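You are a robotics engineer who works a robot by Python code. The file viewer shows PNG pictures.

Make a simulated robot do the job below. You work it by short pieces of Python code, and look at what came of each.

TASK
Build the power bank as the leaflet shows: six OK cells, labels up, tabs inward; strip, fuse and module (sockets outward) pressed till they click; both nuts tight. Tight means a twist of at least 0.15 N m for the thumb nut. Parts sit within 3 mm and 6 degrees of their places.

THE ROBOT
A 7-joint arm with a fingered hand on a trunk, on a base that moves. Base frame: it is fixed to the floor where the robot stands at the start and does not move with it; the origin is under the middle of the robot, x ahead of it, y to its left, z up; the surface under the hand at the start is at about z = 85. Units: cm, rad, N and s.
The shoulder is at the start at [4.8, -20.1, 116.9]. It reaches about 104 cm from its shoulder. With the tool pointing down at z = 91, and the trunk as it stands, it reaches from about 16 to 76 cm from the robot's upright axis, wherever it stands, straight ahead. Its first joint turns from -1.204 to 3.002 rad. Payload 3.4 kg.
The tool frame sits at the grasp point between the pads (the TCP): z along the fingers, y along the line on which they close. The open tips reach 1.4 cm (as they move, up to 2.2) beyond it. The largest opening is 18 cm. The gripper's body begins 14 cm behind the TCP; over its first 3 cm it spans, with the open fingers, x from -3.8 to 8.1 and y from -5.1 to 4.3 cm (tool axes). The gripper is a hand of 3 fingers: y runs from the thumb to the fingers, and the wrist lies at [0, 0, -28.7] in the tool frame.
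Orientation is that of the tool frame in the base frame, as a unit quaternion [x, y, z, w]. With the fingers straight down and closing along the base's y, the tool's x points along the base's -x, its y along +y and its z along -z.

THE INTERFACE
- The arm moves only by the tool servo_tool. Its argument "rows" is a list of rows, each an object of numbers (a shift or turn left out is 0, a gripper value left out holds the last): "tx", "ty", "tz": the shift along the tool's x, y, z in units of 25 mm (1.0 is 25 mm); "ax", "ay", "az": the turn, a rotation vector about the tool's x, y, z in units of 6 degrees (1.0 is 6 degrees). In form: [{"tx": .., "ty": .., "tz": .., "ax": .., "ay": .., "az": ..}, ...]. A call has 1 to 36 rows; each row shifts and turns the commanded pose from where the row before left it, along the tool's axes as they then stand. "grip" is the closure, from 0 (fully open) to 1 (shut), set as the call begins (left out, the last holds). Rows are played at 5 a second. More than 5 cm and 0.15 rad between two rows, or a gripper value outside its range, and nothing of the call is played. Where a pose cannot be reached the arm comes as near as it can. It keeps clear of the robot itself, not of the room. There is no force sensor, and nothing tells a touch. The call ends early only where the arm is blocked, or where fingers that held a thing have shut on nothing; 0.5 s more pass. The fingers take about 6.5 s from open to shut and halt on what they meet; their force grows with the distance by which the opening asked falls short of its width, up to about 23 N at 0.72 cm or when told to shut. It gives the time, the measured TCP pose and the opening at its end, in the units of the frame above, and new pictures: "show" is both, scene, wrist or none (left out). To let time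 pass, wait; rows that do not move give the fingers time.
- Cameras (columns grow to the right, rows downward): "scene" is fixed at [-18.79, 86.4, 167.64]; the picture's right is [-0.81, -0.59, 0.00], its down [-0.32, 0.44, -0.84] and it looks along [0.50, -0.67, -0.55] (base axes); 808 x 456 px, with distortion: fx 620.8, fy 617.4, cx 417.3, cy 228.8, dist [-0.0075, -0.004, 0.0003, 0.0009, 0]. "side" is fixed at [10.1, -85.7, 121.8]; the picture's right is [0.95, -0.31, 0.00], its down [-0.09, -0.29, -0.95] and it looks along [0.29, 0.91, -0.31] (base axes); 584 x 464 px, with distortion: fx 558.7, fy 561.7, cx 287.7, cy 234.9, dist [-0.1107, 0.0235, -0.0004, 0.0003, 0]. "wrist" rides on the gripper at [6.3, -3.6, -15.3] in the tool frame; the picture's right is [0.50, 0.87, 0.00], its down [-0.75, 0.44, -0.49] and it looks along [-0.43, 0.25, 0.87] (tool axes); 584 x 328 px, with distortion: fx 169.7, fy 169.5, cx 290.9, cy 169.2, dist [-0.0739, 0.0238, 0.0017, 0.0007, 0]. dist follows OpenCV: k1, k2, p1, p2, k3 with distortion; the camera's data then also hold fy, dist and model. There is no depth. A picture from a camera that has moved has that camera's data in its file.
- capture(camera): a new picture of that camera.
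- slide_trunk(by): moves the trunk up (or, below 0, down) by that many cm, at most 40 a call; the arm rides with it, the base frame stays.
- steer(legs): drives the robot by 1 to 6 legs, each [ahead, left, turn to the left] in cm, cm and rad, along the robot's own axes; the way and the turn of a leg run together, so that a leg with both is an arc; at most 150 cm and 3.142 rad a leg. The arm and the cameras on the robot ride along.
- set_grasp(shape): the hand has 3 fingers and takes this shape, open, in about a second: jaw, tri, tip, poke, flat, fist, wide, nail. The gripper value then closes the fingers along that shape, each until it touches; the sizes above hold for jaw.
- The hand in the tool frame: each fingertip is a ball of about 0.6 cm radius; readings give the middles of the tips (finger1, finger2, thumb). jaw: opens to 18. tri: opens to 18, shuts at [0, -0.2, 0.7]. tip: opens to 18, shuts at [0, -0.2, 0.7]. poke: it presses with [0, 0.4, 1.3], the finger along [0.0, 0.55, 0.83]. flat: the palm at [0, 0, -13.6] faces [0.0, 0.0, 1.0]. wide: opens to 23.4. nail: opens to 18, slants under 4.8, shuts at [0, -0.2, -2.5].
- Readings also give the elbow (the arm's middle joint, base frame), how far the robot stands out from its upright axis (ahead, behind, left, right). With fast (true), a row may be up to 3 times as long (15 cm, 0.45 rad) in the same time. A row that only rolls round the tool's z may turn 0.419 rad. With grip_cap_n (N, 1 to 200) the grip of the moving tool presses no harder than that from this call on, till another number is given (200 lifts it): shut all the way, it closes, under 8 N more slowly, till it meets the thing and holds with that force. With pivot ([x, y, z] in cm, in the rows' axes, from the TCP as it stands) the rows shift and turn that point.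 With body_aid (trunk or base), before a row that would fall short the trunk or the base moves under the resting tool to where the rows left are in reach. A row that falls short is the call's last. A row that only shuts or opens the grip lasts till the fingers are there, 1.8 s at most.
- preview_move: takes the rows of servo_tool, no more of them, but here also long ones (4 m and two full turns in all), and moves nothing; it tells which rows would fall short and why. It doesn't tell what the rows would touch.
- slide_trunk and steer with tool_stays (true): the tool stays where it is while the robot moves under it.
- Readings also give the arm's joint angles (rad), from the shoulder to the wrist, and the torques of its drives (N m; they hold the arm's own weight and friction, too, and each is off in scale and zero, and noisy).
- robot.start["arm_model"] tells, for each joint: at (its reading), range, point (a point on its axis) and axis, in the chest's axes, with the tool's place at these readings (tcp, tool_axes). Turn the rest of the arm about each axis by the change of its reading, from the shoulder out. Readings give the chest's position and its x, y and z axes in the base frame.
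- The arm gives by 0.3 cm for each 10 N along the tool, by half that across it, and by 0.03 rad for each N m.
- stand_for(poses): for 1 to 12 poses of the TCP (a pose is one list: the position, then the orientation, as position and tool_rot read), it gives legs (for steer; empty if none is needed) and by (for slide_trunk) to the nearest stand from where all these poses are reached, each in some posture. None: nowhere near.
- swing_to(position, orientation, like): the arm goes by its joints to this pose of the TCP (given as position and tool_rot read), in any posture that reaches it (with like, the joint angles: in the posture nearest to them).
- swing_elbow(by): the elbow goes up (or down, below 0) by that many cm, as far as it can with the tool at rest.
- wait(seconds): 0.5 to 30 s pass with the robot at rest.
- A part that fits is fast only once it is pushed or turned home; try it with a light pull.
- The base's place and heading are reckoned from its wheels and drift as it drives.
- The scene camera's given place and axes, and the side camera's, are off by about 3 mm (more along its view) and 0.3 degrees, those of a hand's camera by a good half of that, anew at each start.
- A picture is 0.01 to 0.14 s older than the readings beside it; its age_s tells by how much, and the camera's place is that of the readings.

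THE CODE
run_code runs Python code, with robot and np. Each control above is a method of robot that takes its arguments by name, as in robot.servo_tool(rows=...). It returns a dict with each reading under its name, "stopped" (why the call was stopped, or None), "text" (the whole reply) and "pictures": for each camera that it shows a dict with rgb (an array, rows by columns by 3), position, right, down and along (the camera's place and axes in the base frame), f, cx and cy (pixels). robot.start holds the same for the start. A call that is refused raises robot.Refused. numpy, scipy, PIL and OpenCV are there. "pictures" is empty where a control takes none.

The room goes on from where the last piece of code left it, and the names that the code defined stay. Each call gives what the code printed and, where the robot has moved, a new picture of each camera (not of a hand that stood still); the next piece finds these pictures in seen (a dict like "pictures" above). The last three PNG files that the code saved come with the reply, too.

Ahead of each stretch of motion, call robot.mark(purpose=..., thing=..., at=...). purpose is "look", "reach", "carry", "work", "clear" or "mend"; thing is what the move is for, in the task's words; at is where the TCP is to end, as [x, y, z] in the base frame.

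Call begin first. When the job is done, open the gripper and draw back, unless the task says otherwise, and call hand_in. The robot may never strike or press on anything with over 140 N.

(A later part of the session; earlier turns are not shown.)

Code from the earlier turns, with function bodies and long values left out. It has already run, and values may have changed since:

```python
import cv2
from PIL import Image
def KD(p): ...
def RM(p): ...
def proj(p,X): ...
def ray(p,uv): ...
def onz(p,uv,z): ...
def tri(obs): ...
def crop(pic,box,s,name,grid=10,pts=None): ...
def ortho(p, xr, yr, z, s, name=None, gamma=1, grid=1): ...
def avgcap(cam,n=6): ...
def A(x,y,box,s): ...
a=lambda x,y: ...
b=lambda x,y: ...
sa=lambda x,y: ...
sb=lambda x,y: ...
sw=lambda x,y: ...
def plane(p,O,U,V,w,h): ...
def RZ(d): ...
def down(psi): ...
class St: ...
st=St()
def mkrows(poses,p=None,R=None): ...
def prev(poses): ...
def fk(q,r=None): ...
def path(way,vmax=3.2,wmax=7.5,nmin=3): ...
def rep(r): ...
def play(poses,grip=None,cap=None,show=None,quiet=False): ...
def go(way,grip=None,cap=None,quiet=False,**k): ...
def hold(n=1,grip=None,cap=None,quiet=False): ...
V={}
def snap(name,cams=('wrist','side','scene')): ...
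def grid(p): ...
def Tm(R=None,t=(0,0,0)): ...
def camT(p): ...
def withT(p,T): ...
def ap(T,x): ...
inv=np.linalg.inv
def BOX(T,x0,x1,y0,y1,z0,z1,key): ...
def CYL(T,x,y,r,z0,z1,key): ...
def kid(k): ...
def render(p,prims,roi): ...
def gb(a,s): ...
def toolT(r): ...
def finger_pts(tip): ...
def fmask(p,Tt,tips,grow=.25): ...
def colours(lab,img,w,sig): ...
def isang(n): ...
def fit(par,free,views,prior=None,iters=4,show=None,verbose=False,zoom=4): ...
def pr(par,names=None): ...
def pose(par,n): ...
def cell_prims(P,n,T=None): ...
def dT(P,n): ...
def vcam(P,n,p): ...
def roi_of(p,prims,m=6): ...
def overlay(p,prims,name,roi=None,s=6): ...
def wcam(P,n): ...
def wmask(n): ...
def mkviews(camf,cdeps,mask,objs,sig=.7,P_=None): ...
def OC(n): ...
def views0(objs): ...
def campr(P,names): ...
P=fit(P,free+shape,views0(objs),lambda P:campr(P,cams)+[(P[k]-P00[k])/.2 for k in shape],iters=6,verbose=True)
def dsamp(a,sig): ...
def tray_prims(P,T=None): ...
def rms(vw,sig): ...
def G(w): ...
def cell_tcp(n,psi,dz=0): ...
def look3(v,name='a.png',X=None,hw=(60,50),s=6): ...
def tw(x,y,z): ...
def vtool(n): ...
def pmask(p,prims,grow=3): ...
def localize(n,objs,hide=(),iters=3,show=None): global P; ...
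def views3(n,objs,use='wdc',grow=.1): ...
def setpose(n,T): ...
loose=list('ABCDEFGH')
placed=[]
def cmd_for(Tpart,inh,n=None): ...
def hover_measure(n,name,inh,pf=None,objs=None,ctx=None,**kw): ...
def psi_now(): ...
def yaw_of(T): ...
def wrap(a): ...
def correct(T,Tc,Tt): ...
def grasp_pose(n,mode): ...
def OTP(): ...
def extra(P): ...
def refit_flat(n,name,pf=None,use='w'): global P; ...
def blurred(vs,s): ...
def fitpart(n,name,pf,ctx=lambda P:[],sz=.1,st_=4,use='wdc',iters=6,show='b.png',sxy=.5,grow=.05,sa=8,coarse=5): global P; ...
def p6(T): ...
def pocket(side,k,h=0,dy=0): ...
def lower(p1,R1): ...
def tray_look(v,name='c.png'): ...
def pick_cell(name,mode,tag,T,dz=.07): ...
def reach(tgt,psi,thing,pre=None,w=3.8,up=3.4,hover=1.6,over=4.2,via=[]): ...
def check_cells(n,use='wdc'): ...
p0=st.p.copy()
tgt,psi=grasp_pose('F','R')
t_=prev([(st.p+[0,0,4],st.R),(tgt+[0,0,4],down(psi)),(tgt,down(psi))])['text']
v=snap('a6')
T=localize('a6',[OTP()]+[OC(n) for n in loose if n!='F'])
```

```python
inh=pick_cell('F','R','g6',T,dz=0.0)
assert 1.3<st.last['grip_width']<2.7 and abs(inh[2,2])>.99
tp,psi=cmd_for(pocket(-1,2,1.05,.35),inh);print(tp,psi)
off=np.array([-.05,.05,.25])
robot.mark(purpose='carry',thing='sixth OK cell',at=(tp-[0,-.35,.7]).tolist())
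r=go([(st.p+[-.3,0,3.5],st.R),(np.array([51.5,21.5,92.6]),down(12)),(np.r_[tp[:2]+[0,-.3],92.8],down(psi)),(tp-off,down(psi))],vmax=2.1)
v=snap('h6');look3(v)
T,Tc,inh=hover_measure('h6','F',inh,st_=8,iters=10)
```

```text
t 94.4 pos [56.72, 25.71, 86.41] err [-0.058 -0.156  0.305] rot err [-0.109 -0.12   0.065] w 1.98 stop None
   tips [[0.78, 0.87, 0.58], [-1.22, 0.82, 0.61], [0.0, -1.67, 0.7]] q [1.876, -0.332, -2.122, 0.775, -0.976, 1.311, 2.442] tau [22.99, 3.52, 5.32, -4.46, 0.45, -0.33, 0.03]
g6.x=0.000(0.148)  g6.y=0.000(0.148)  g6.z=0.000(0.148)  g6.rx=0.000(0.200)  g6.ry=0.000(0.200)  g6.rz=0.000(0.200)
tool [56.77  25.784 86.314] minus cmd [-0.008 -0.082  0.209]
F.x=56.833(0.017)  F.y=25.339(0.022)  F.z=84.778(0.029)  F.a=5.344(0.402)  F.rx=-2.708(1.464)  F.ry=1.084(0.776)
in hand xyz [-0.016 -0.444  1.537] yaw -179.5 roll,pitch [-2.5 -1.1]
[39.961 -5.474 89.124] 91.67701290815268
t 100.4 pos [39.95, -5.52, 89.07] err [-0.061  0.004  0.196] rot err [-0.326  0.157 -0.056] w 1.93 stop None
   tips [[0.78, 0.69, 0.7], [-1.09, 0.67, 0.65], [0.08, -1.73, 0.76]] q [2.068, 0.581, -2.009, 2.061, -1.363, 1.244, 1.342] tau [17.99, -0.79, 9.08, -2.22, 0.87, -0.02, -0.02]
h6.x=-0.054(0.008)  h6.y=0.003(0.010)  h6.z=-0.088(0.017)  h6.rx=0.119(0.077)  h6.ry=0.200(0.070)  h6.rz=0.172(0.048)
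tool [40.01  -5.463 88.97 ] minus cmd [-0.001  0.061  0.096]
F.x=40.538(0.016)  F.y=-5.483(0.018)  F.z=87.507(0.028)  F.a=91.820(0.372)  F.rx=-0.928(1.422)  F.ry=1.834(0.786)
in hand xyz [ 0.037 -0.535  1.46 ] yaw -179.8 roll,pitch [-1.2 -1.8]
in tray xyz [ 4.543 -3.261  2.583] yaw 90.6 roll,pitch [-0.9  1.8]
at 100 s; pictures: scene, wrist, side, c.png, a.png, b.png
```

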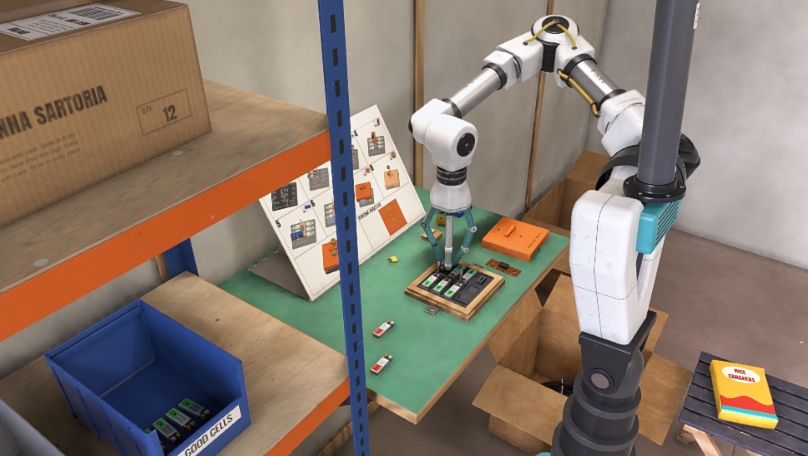

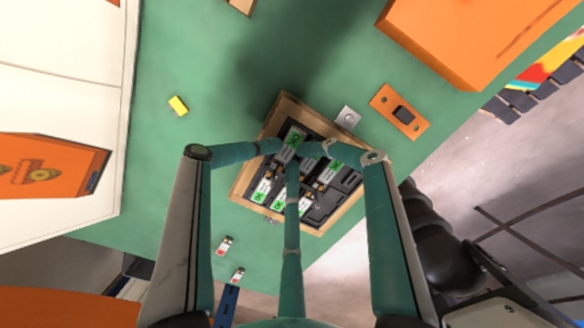

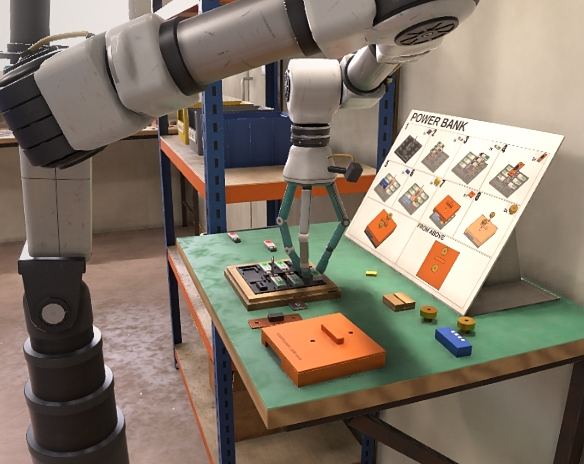

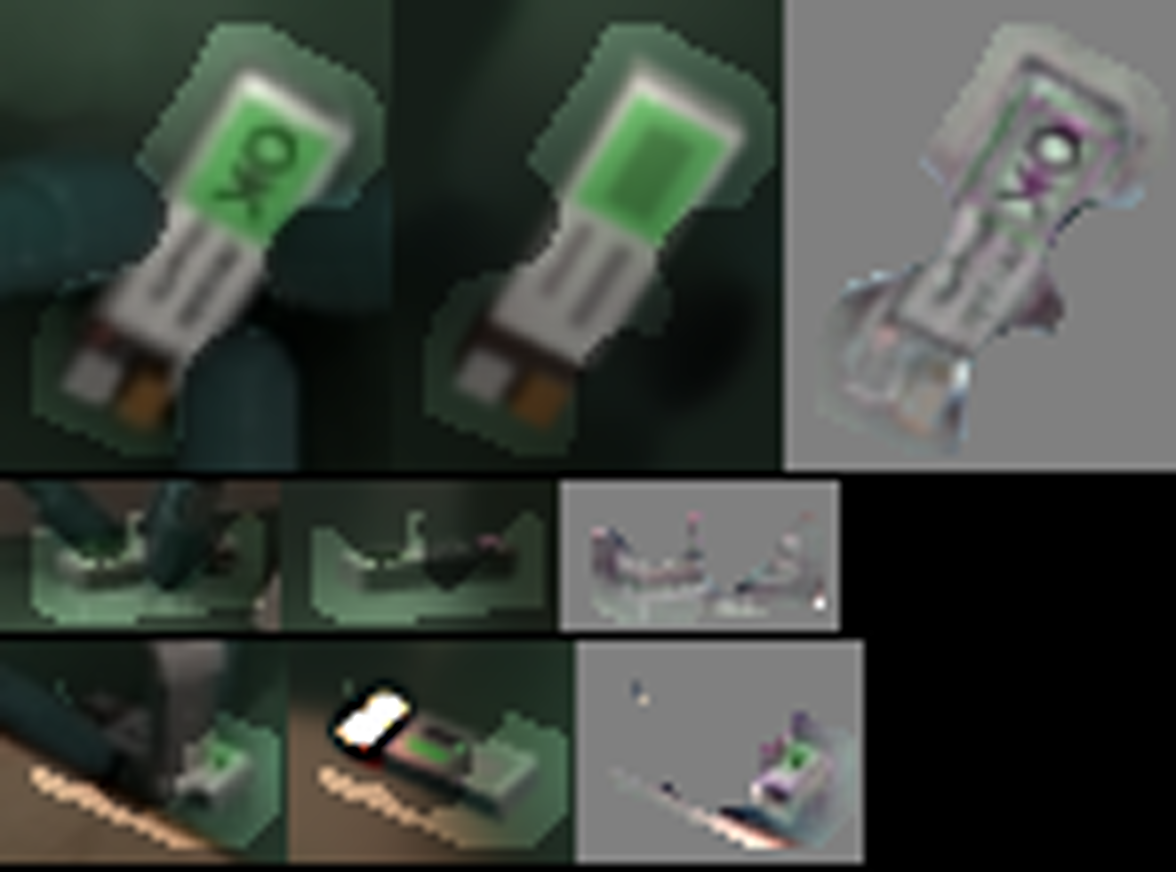

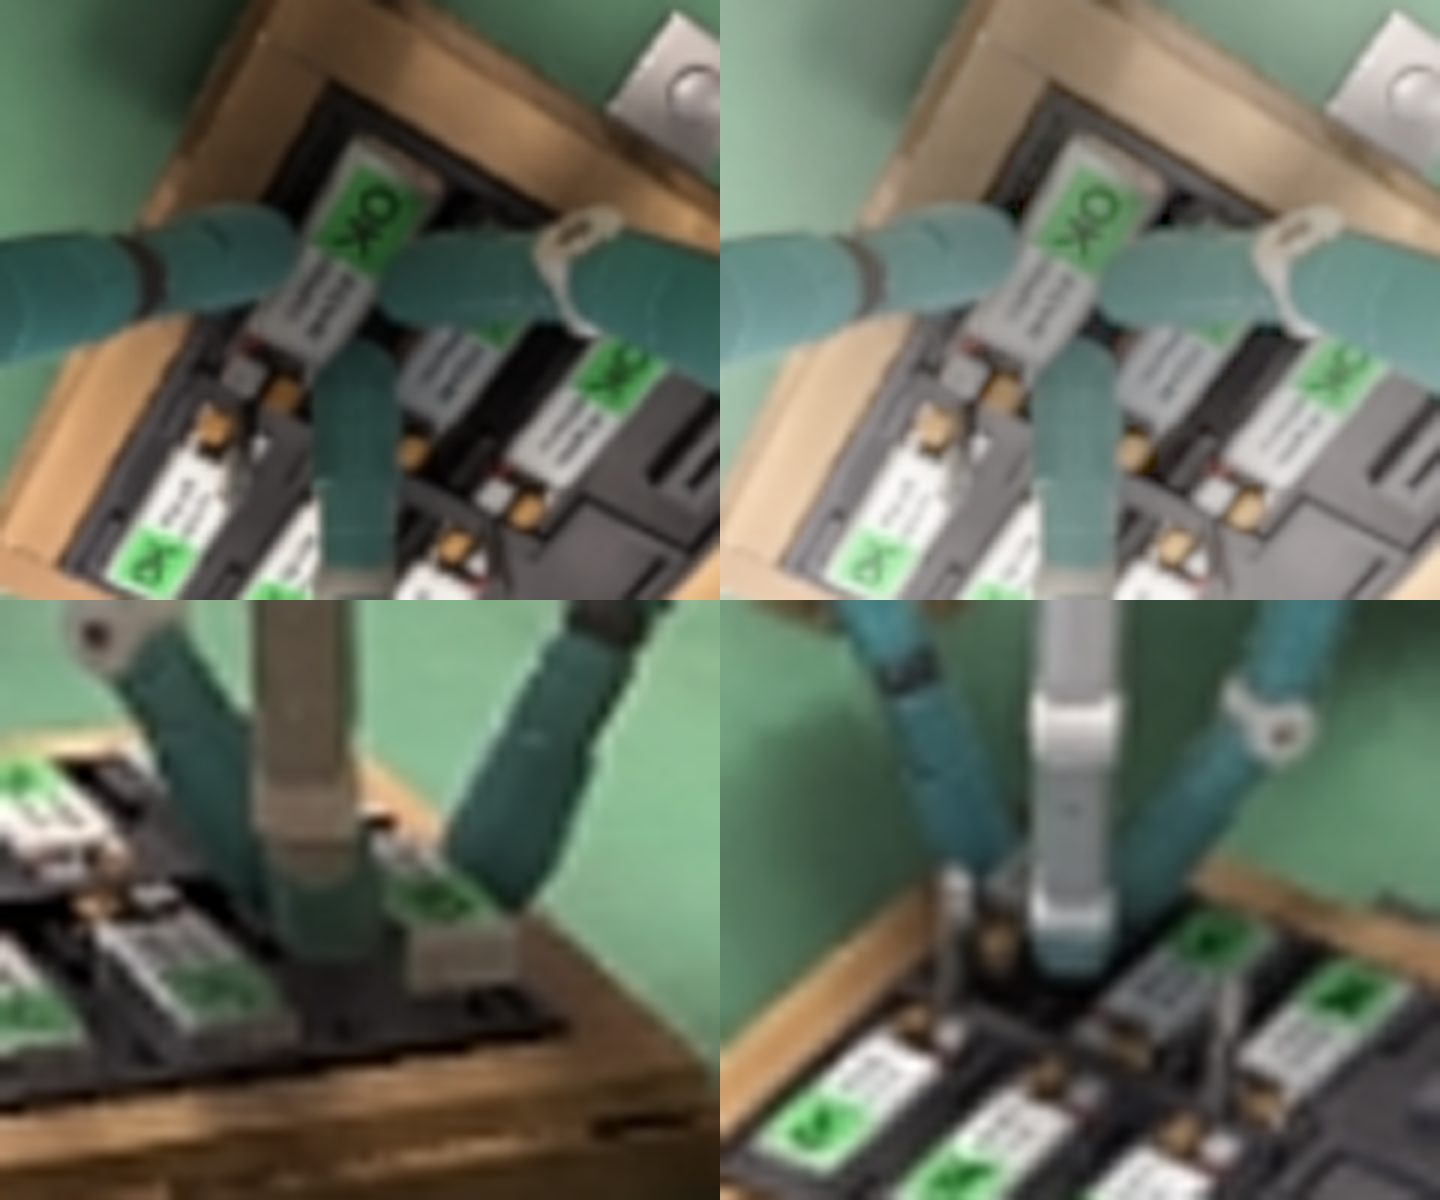

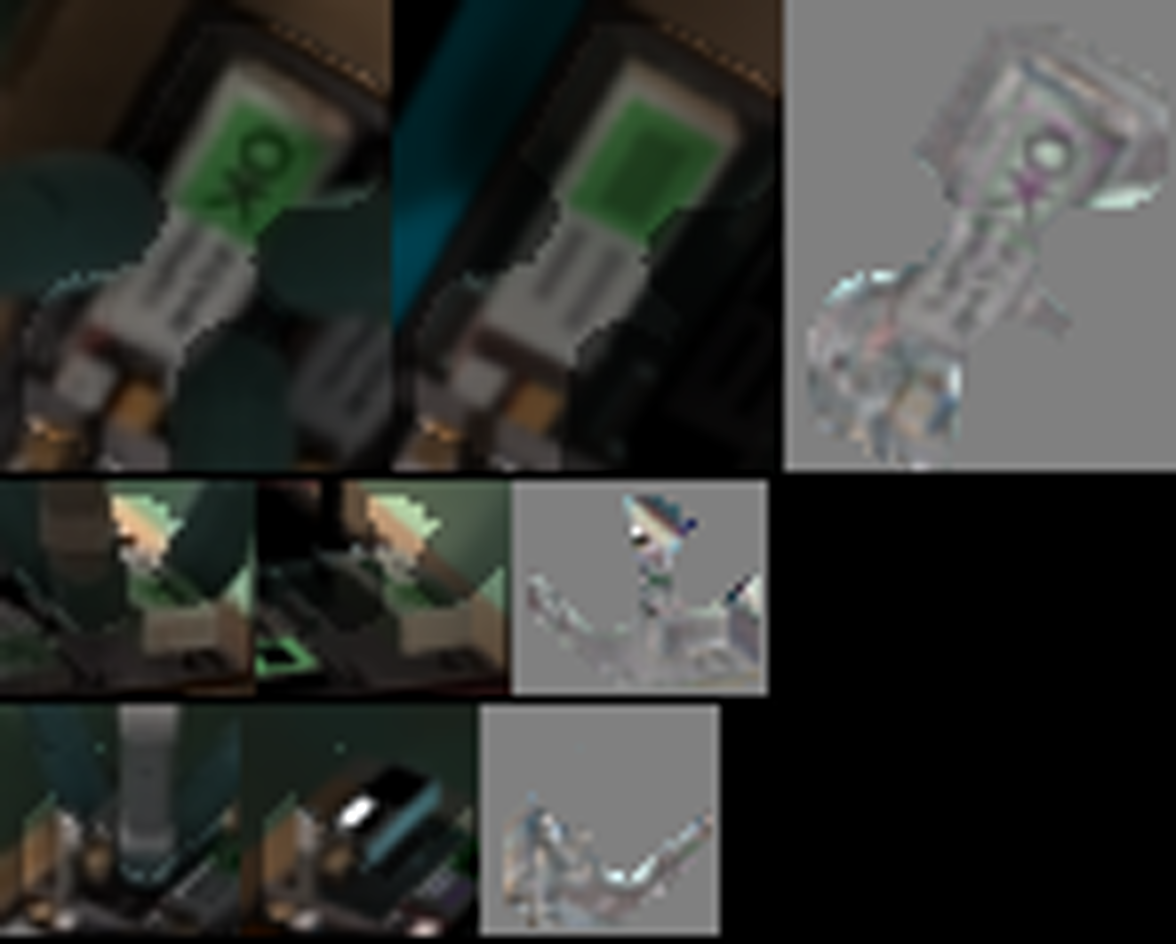

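```python
p1,R1=correct(T,Tc,Tm(None,[-.02,0,0])@pocket(-1,2,.3));lower(p1,R1)
v=snap('p6');look3(v);T,Tc,inh=hover_measure('p6','F',inh,coarse=0,iters=10)
e=(inv(pocket(-1,2))@Tc);print(p6(e))
if np.abs(e[:2,3]).max()<.06 and abs(wrap(yaw_of(e)))<1:
    robot.mark(purpose='clear',thing='sixth OK cell',at=(st.p+[0,0,4]).tolist())
    r=hold(1,grip=G(3.1))
    v=snap('r6');look3(v);T,Tc,_=hover_measure('r6','F',inv(T)@pocket(-1,2,.1),sz=.3,st_=8,iters=10)
```

```text
correction [-0.16   0.394 -0.671] -0.62
t 101.6 pos [39.84, -5.21, 88.45] err [-0.011 -0.08   0.247] rot err [-0.082  0.08   0.073] w 1.94 stop None
   tips [[0.78, 0.69, 0.7], [-1.13, 0.85, 0.6], [-0.02, -1.69, 0.73]] q [2.058, 0.571, -2.011, 2.061, -1.374, 1.236, 1.363] tau [17.91, -0.64, 8.2, -2.21, 0.58, -0.22, -0.01]
p6.x=-0.140(0.007)  p6.y=-0.001(0.008)  p6.z=-0.019(0.015)  p6.rx=0.187(0.075)  p6.ry=0.202(0.067)  p6.rz=0.102(0.047)
tool [39.853 -5.15  88.443] minus cmd [ 0.002 -0.02   0.24 ]
F.x=40.422(0.018)  F.y=-5.180(0.018)  F.z=87.034(0.027)  F.a=91.130(0.395)  F.rx=-3.607(1.466)  F.ry=1.223(0.809)
in hand xyz [ 0.047 -0.575  1.406] yaw -179.6 roll,pitch [-3.9 -1.3]
in tray xyz [ 4.433 -2.956  2.11 ] yaw 89.9 roll,pitch [-3.6  1.2]
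xyz [-0.086 -0.023  0.498] yaw -0.1 roll,pitch [-3.6  1.2]
at 102 s; pictures: scene, wrist, side, a.png, b.png
```

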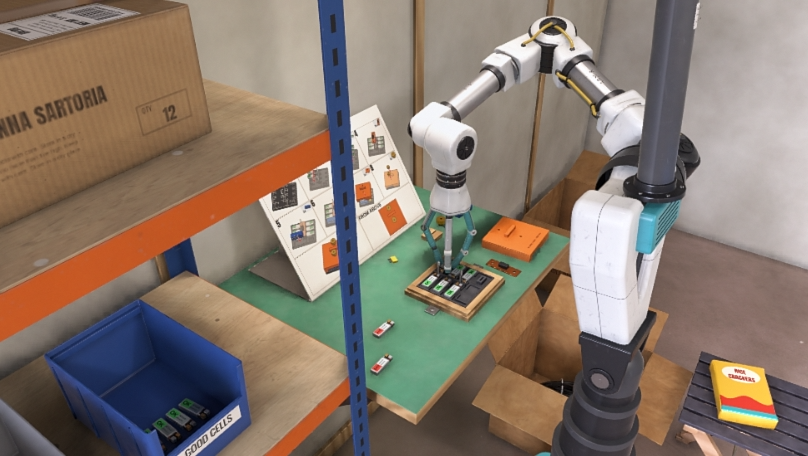

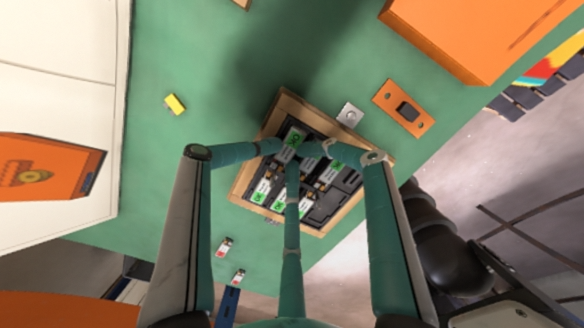

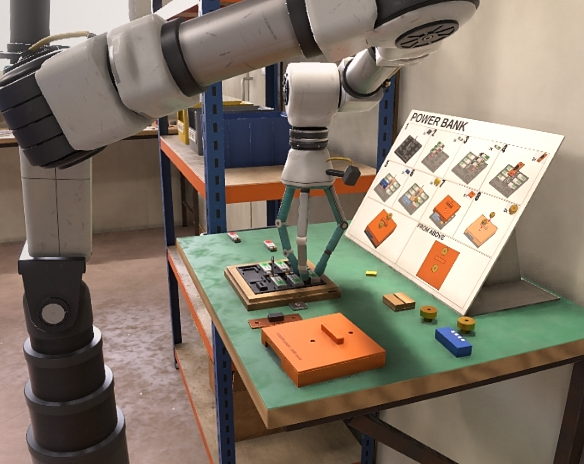

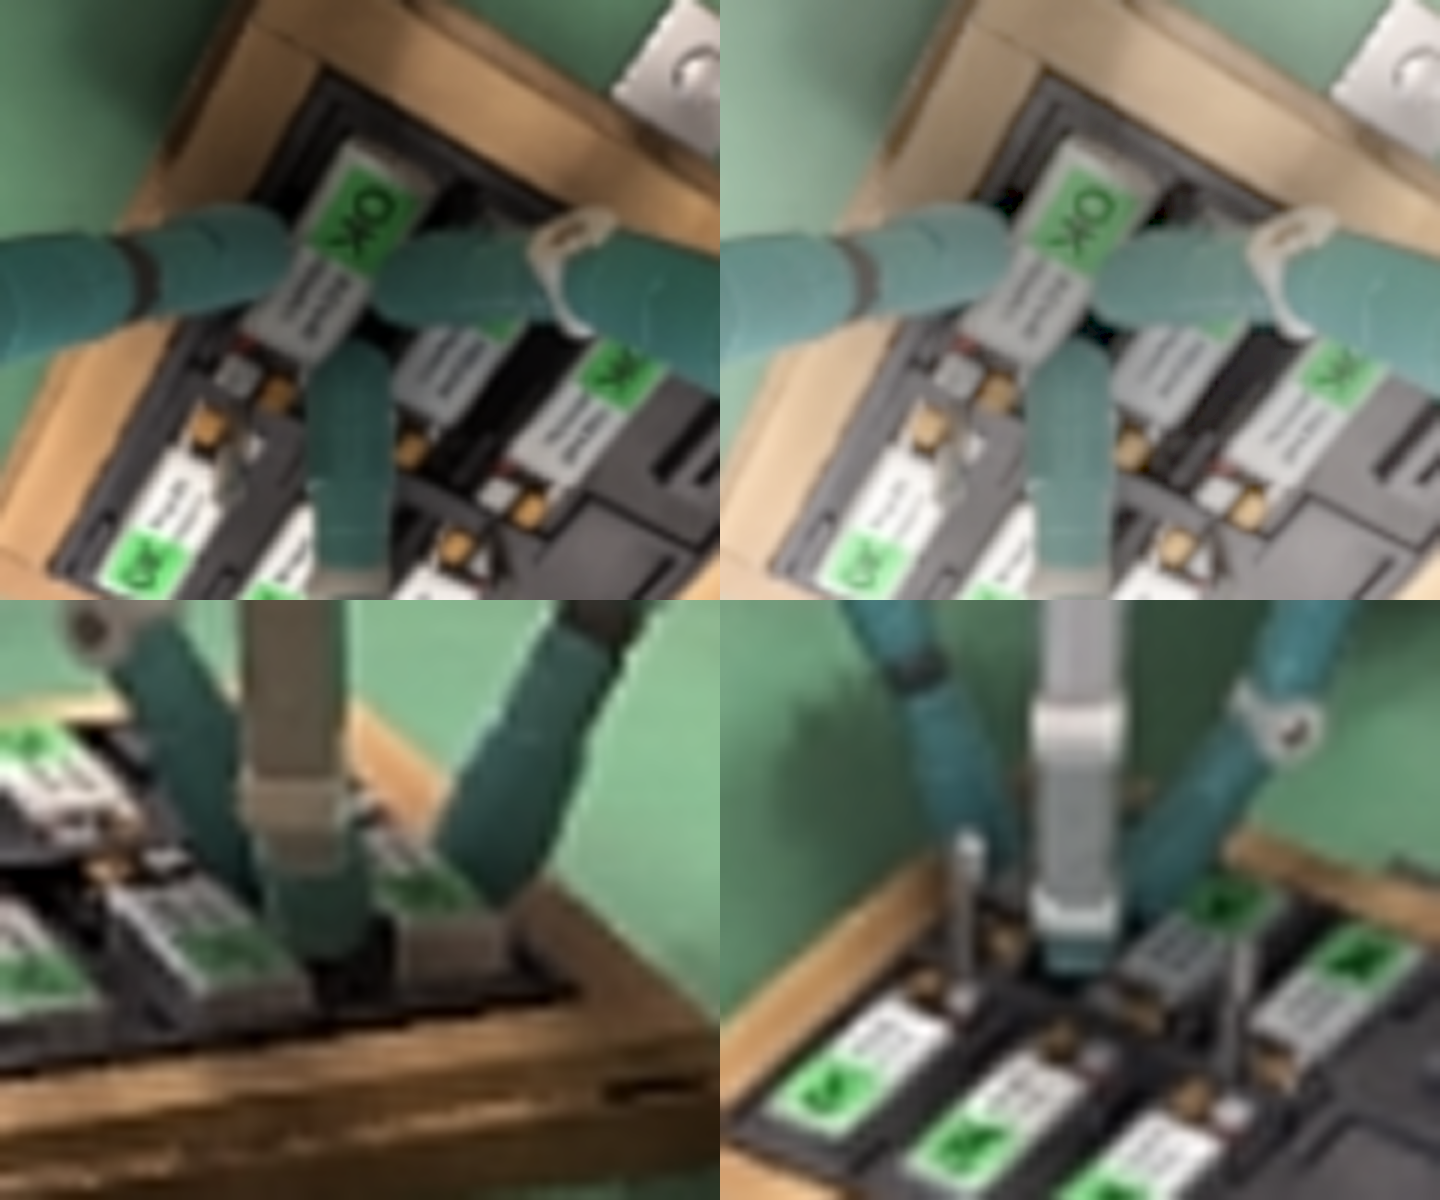

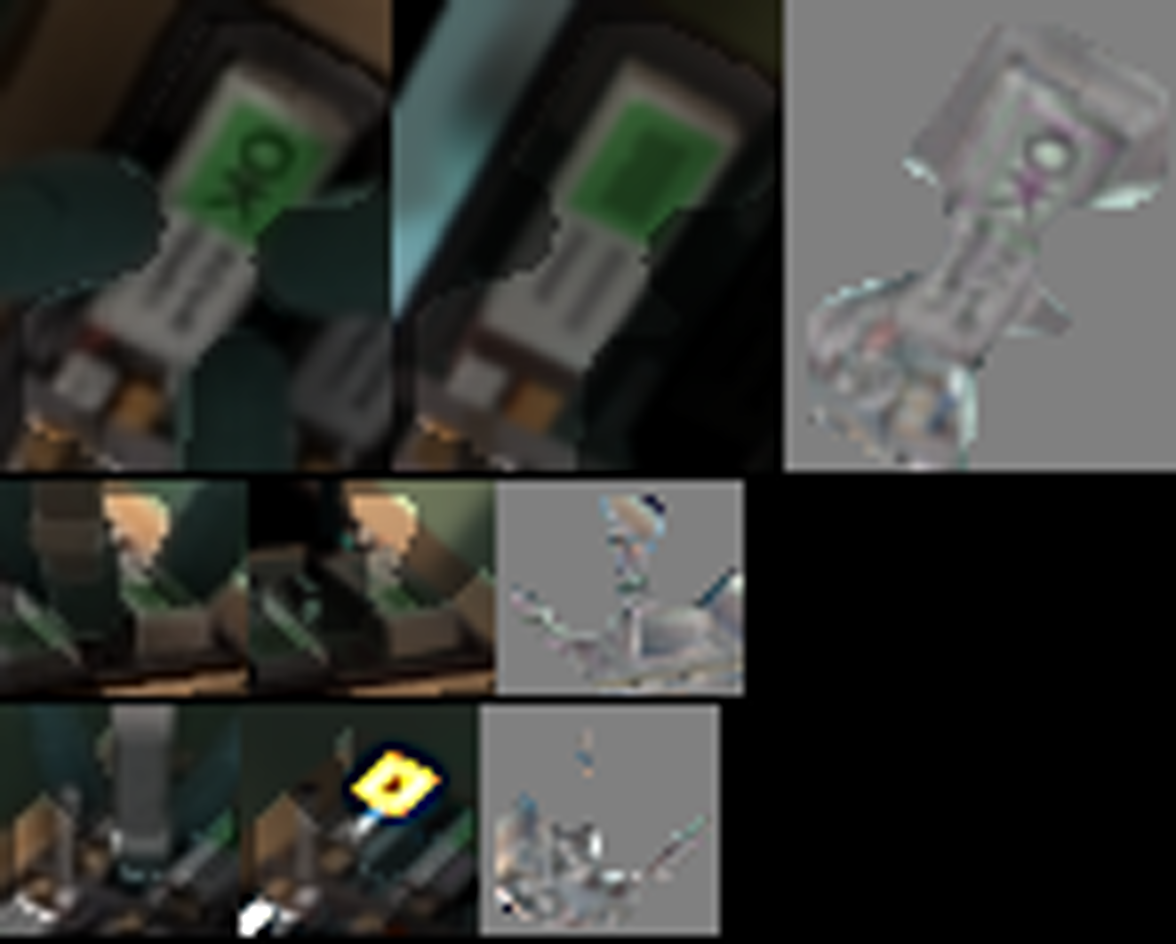

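```python
r=play([(st.p+[-.04,.11,-.06],st.R)],quiet=True)
robot.mark(purpose='clear',thing='sixth OK cell',at=(st.p+[0,0,4]).tolist())
r=hold(1,grip=G(3.1))
v=snap('r6');look3(v);T,Tc,_=hover_measure('r6','F',inv(T)@pocket(-1,2,.1),sz=.3,st_=8,iters=10)
```

```text
t 103.7 pos [39.81, -4.94, 88.47] err [-0.001  0.08   0.327] rot err [-0.162 -0.002  0.235] w 2.95 stop None
   tips [[1.29, 0.83, 0.64], [-1.6, 1.05, 0.64], [0.0, -2.07, 0.67]] q [2.056, 0.565, -2.011, 2.061, -1.375, 1.232, 1.367] tau [17.75, -0.56, 7.78, -0.59, 1.15, 0.12, -0.04]
r6.x=-0.026(0.007)  r6.y=0.119(0.008)  r6.z=-0.071(0.014)  r6.rx=0.241(0.072)  r6.ry=0.131(0.066)  r6.rz=0.033(0.046)
tool [39.853 -4.982 88.284] minus cmd [0.042 0.038 0.141]
F.x=40.399(0.016)  F.y=-5.083(0.015)  F.z=86.536(0.024)  F.a=91.950(0.341)  F.rx=-3.715(1.200)  F.ry=1.167(0.645)
in hand xyz [ 0.118 -0.55   1.746] yaw 179.4 roll,pitch [-3.9 -1.3]
in tray xyz [ 4.412 -2.858  1.611] yaw 90.7 roll,pitch [-3.7  1.2]
at 104 s; pictures: scene, wrist, side, a.png, b.png
```

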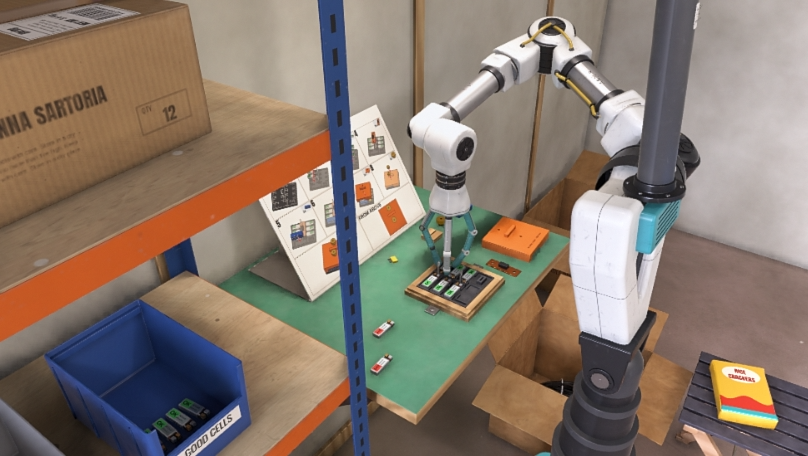

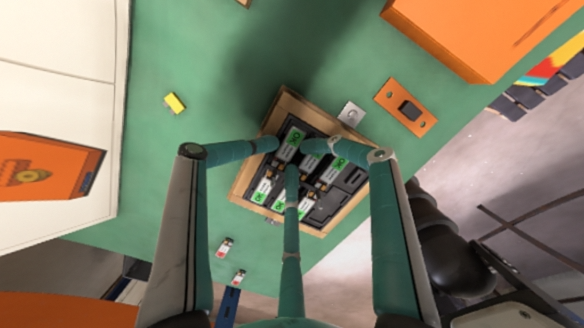

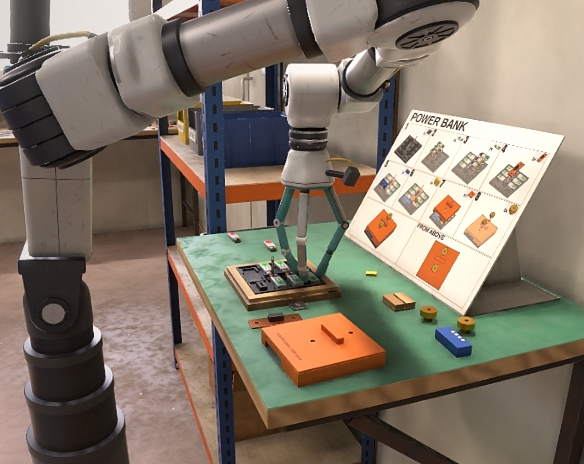

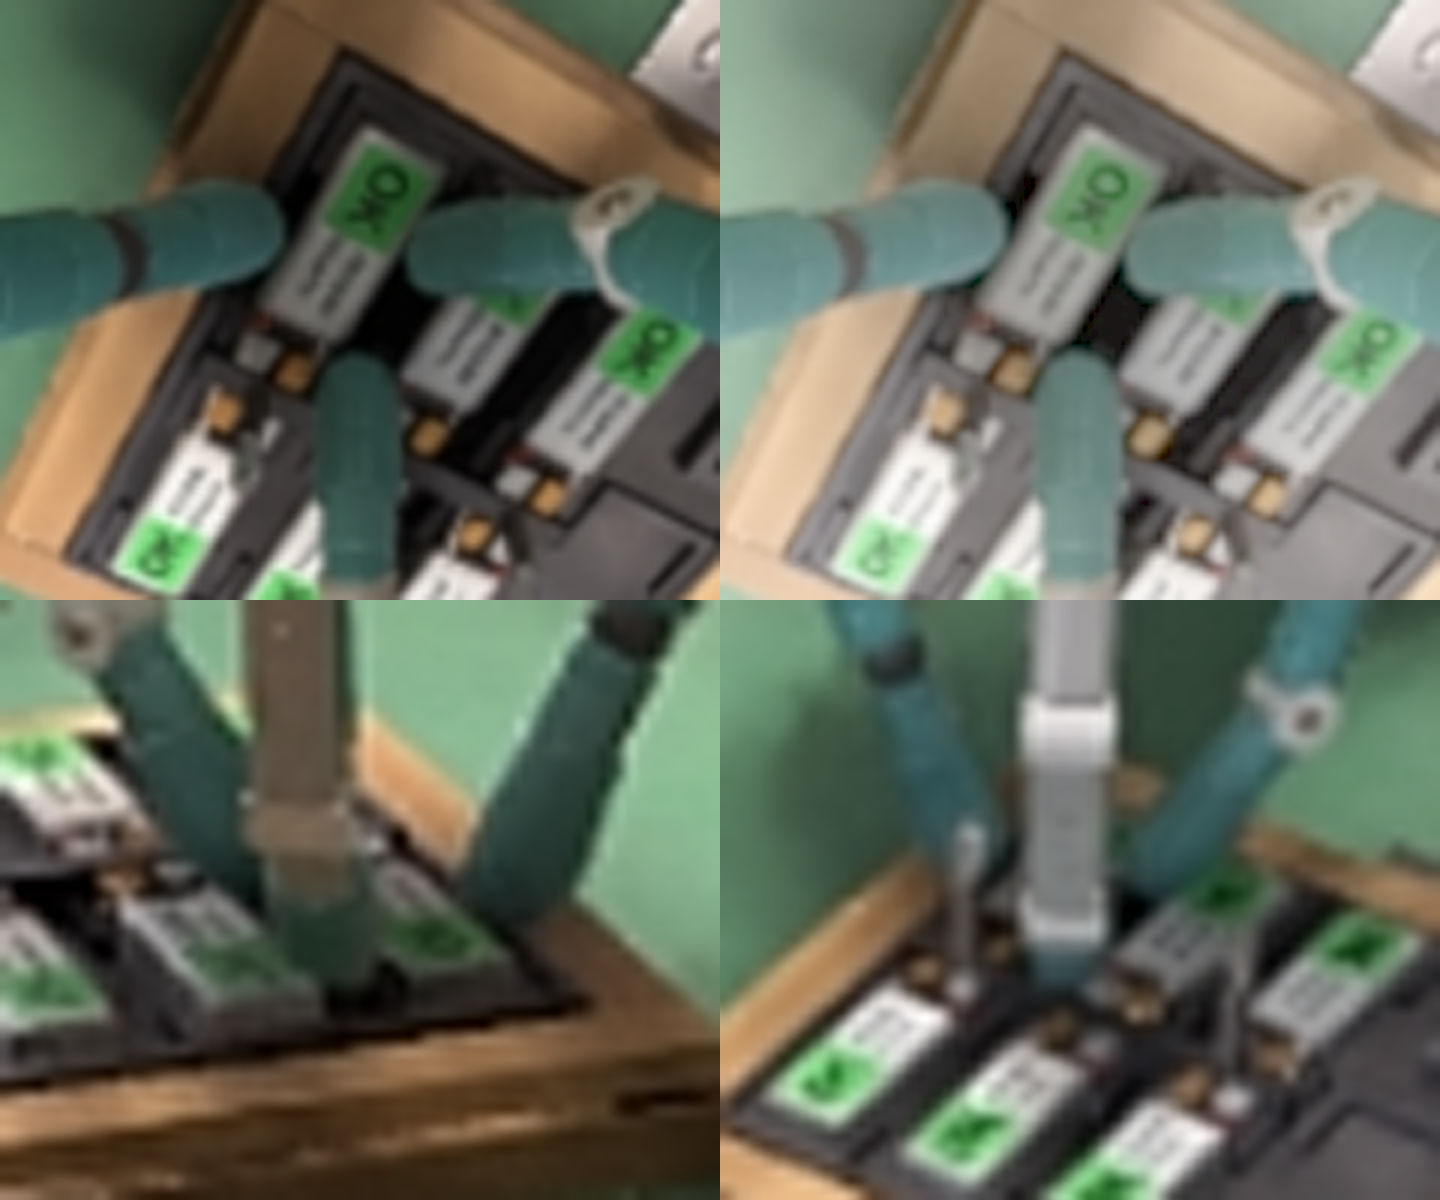

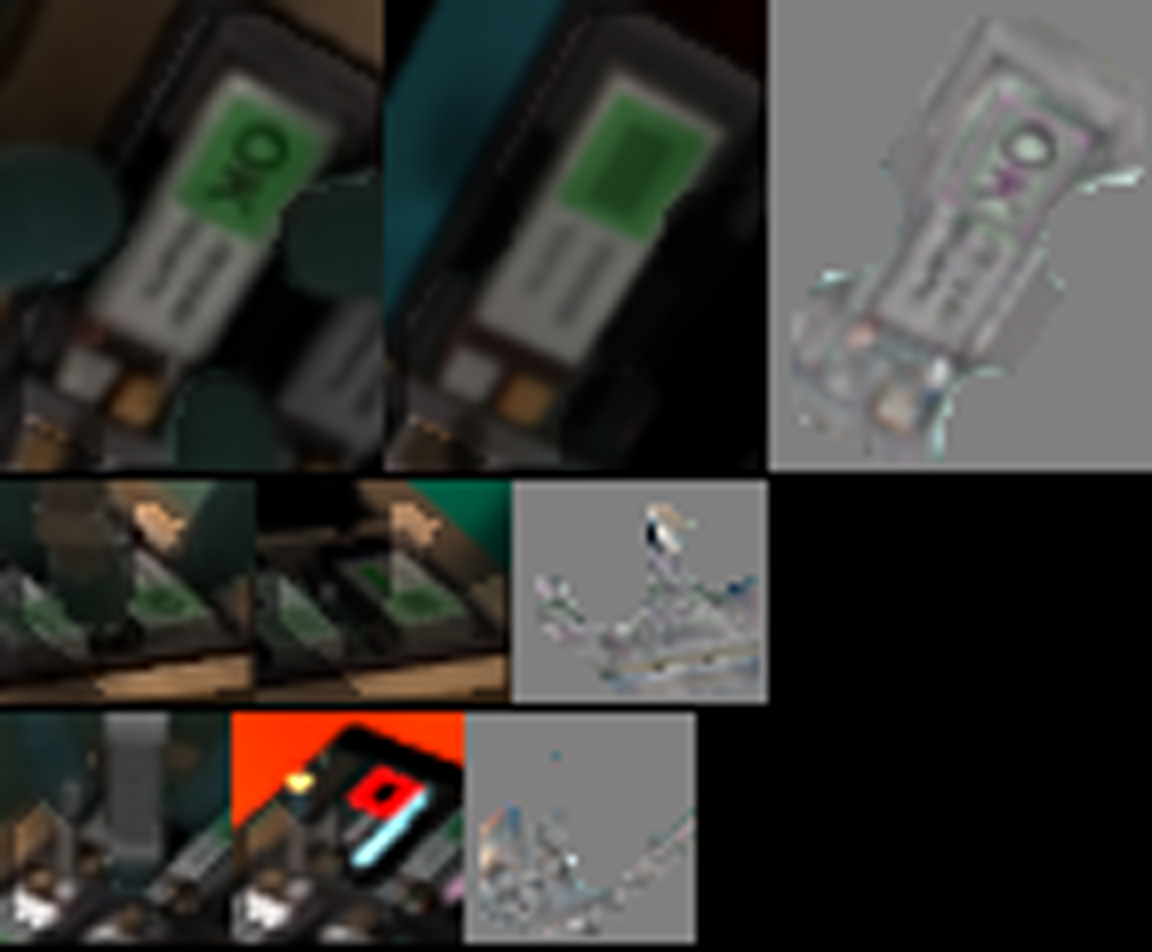

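```python
loose.remove('F');placed.append('F')
def sheet(X,rad,name,names=None,size=380,cols=4,gamma=.75):
    ims=[]
    for n in (names or list(V)):
        if n+'.x' not in P: continue
        p=wcam(P,n);u=proj(p,X);d=np.dot(np.array(X)-p['position'],p['along'])
        if not(5<u[0]<579 and 5<u[1]<323) or wmask(n)[int(u[1]),int(u[0])]==0: continue
        h=int(rad*p['f']/d)+1
        im=cv2.getRectSubPix(np.ascontiguousarray(p['rgb']),(2*h,2*h),(round(u[0])+.5,round(u[1])+.5));im=cv2.resize(im,(size,size),interpolation=cv2.INTER_CUBIC)
        im=(255*(im/255.)**gamma).astype(np.uint8);cv2.putText(im,n,(5,20),0,.7,(255,255,0),2);ims.append(im)
    while len(ims)%cols: ims.append(ims[0]*0)
    Image.fromarray(np.vstack([np.hstack(ims[i:i+cols]) for i in range(0,len(ims),cols)])).save(name)
KV=['s0','v1','v2','g1','h1','a2','h2','p2','h3','a4','g4','h4','h5','h6']
sheet([31.2,-14.6,85.2],5,'a.png',KV);sheet([52.8,-2.5,85.2],2.2,'b.png',KV);sheet([51.3,-15.3,85.8],3.6,'c.png',KV)
```

```text
at 104 s; pictures: a.png, b.png, c.png
```

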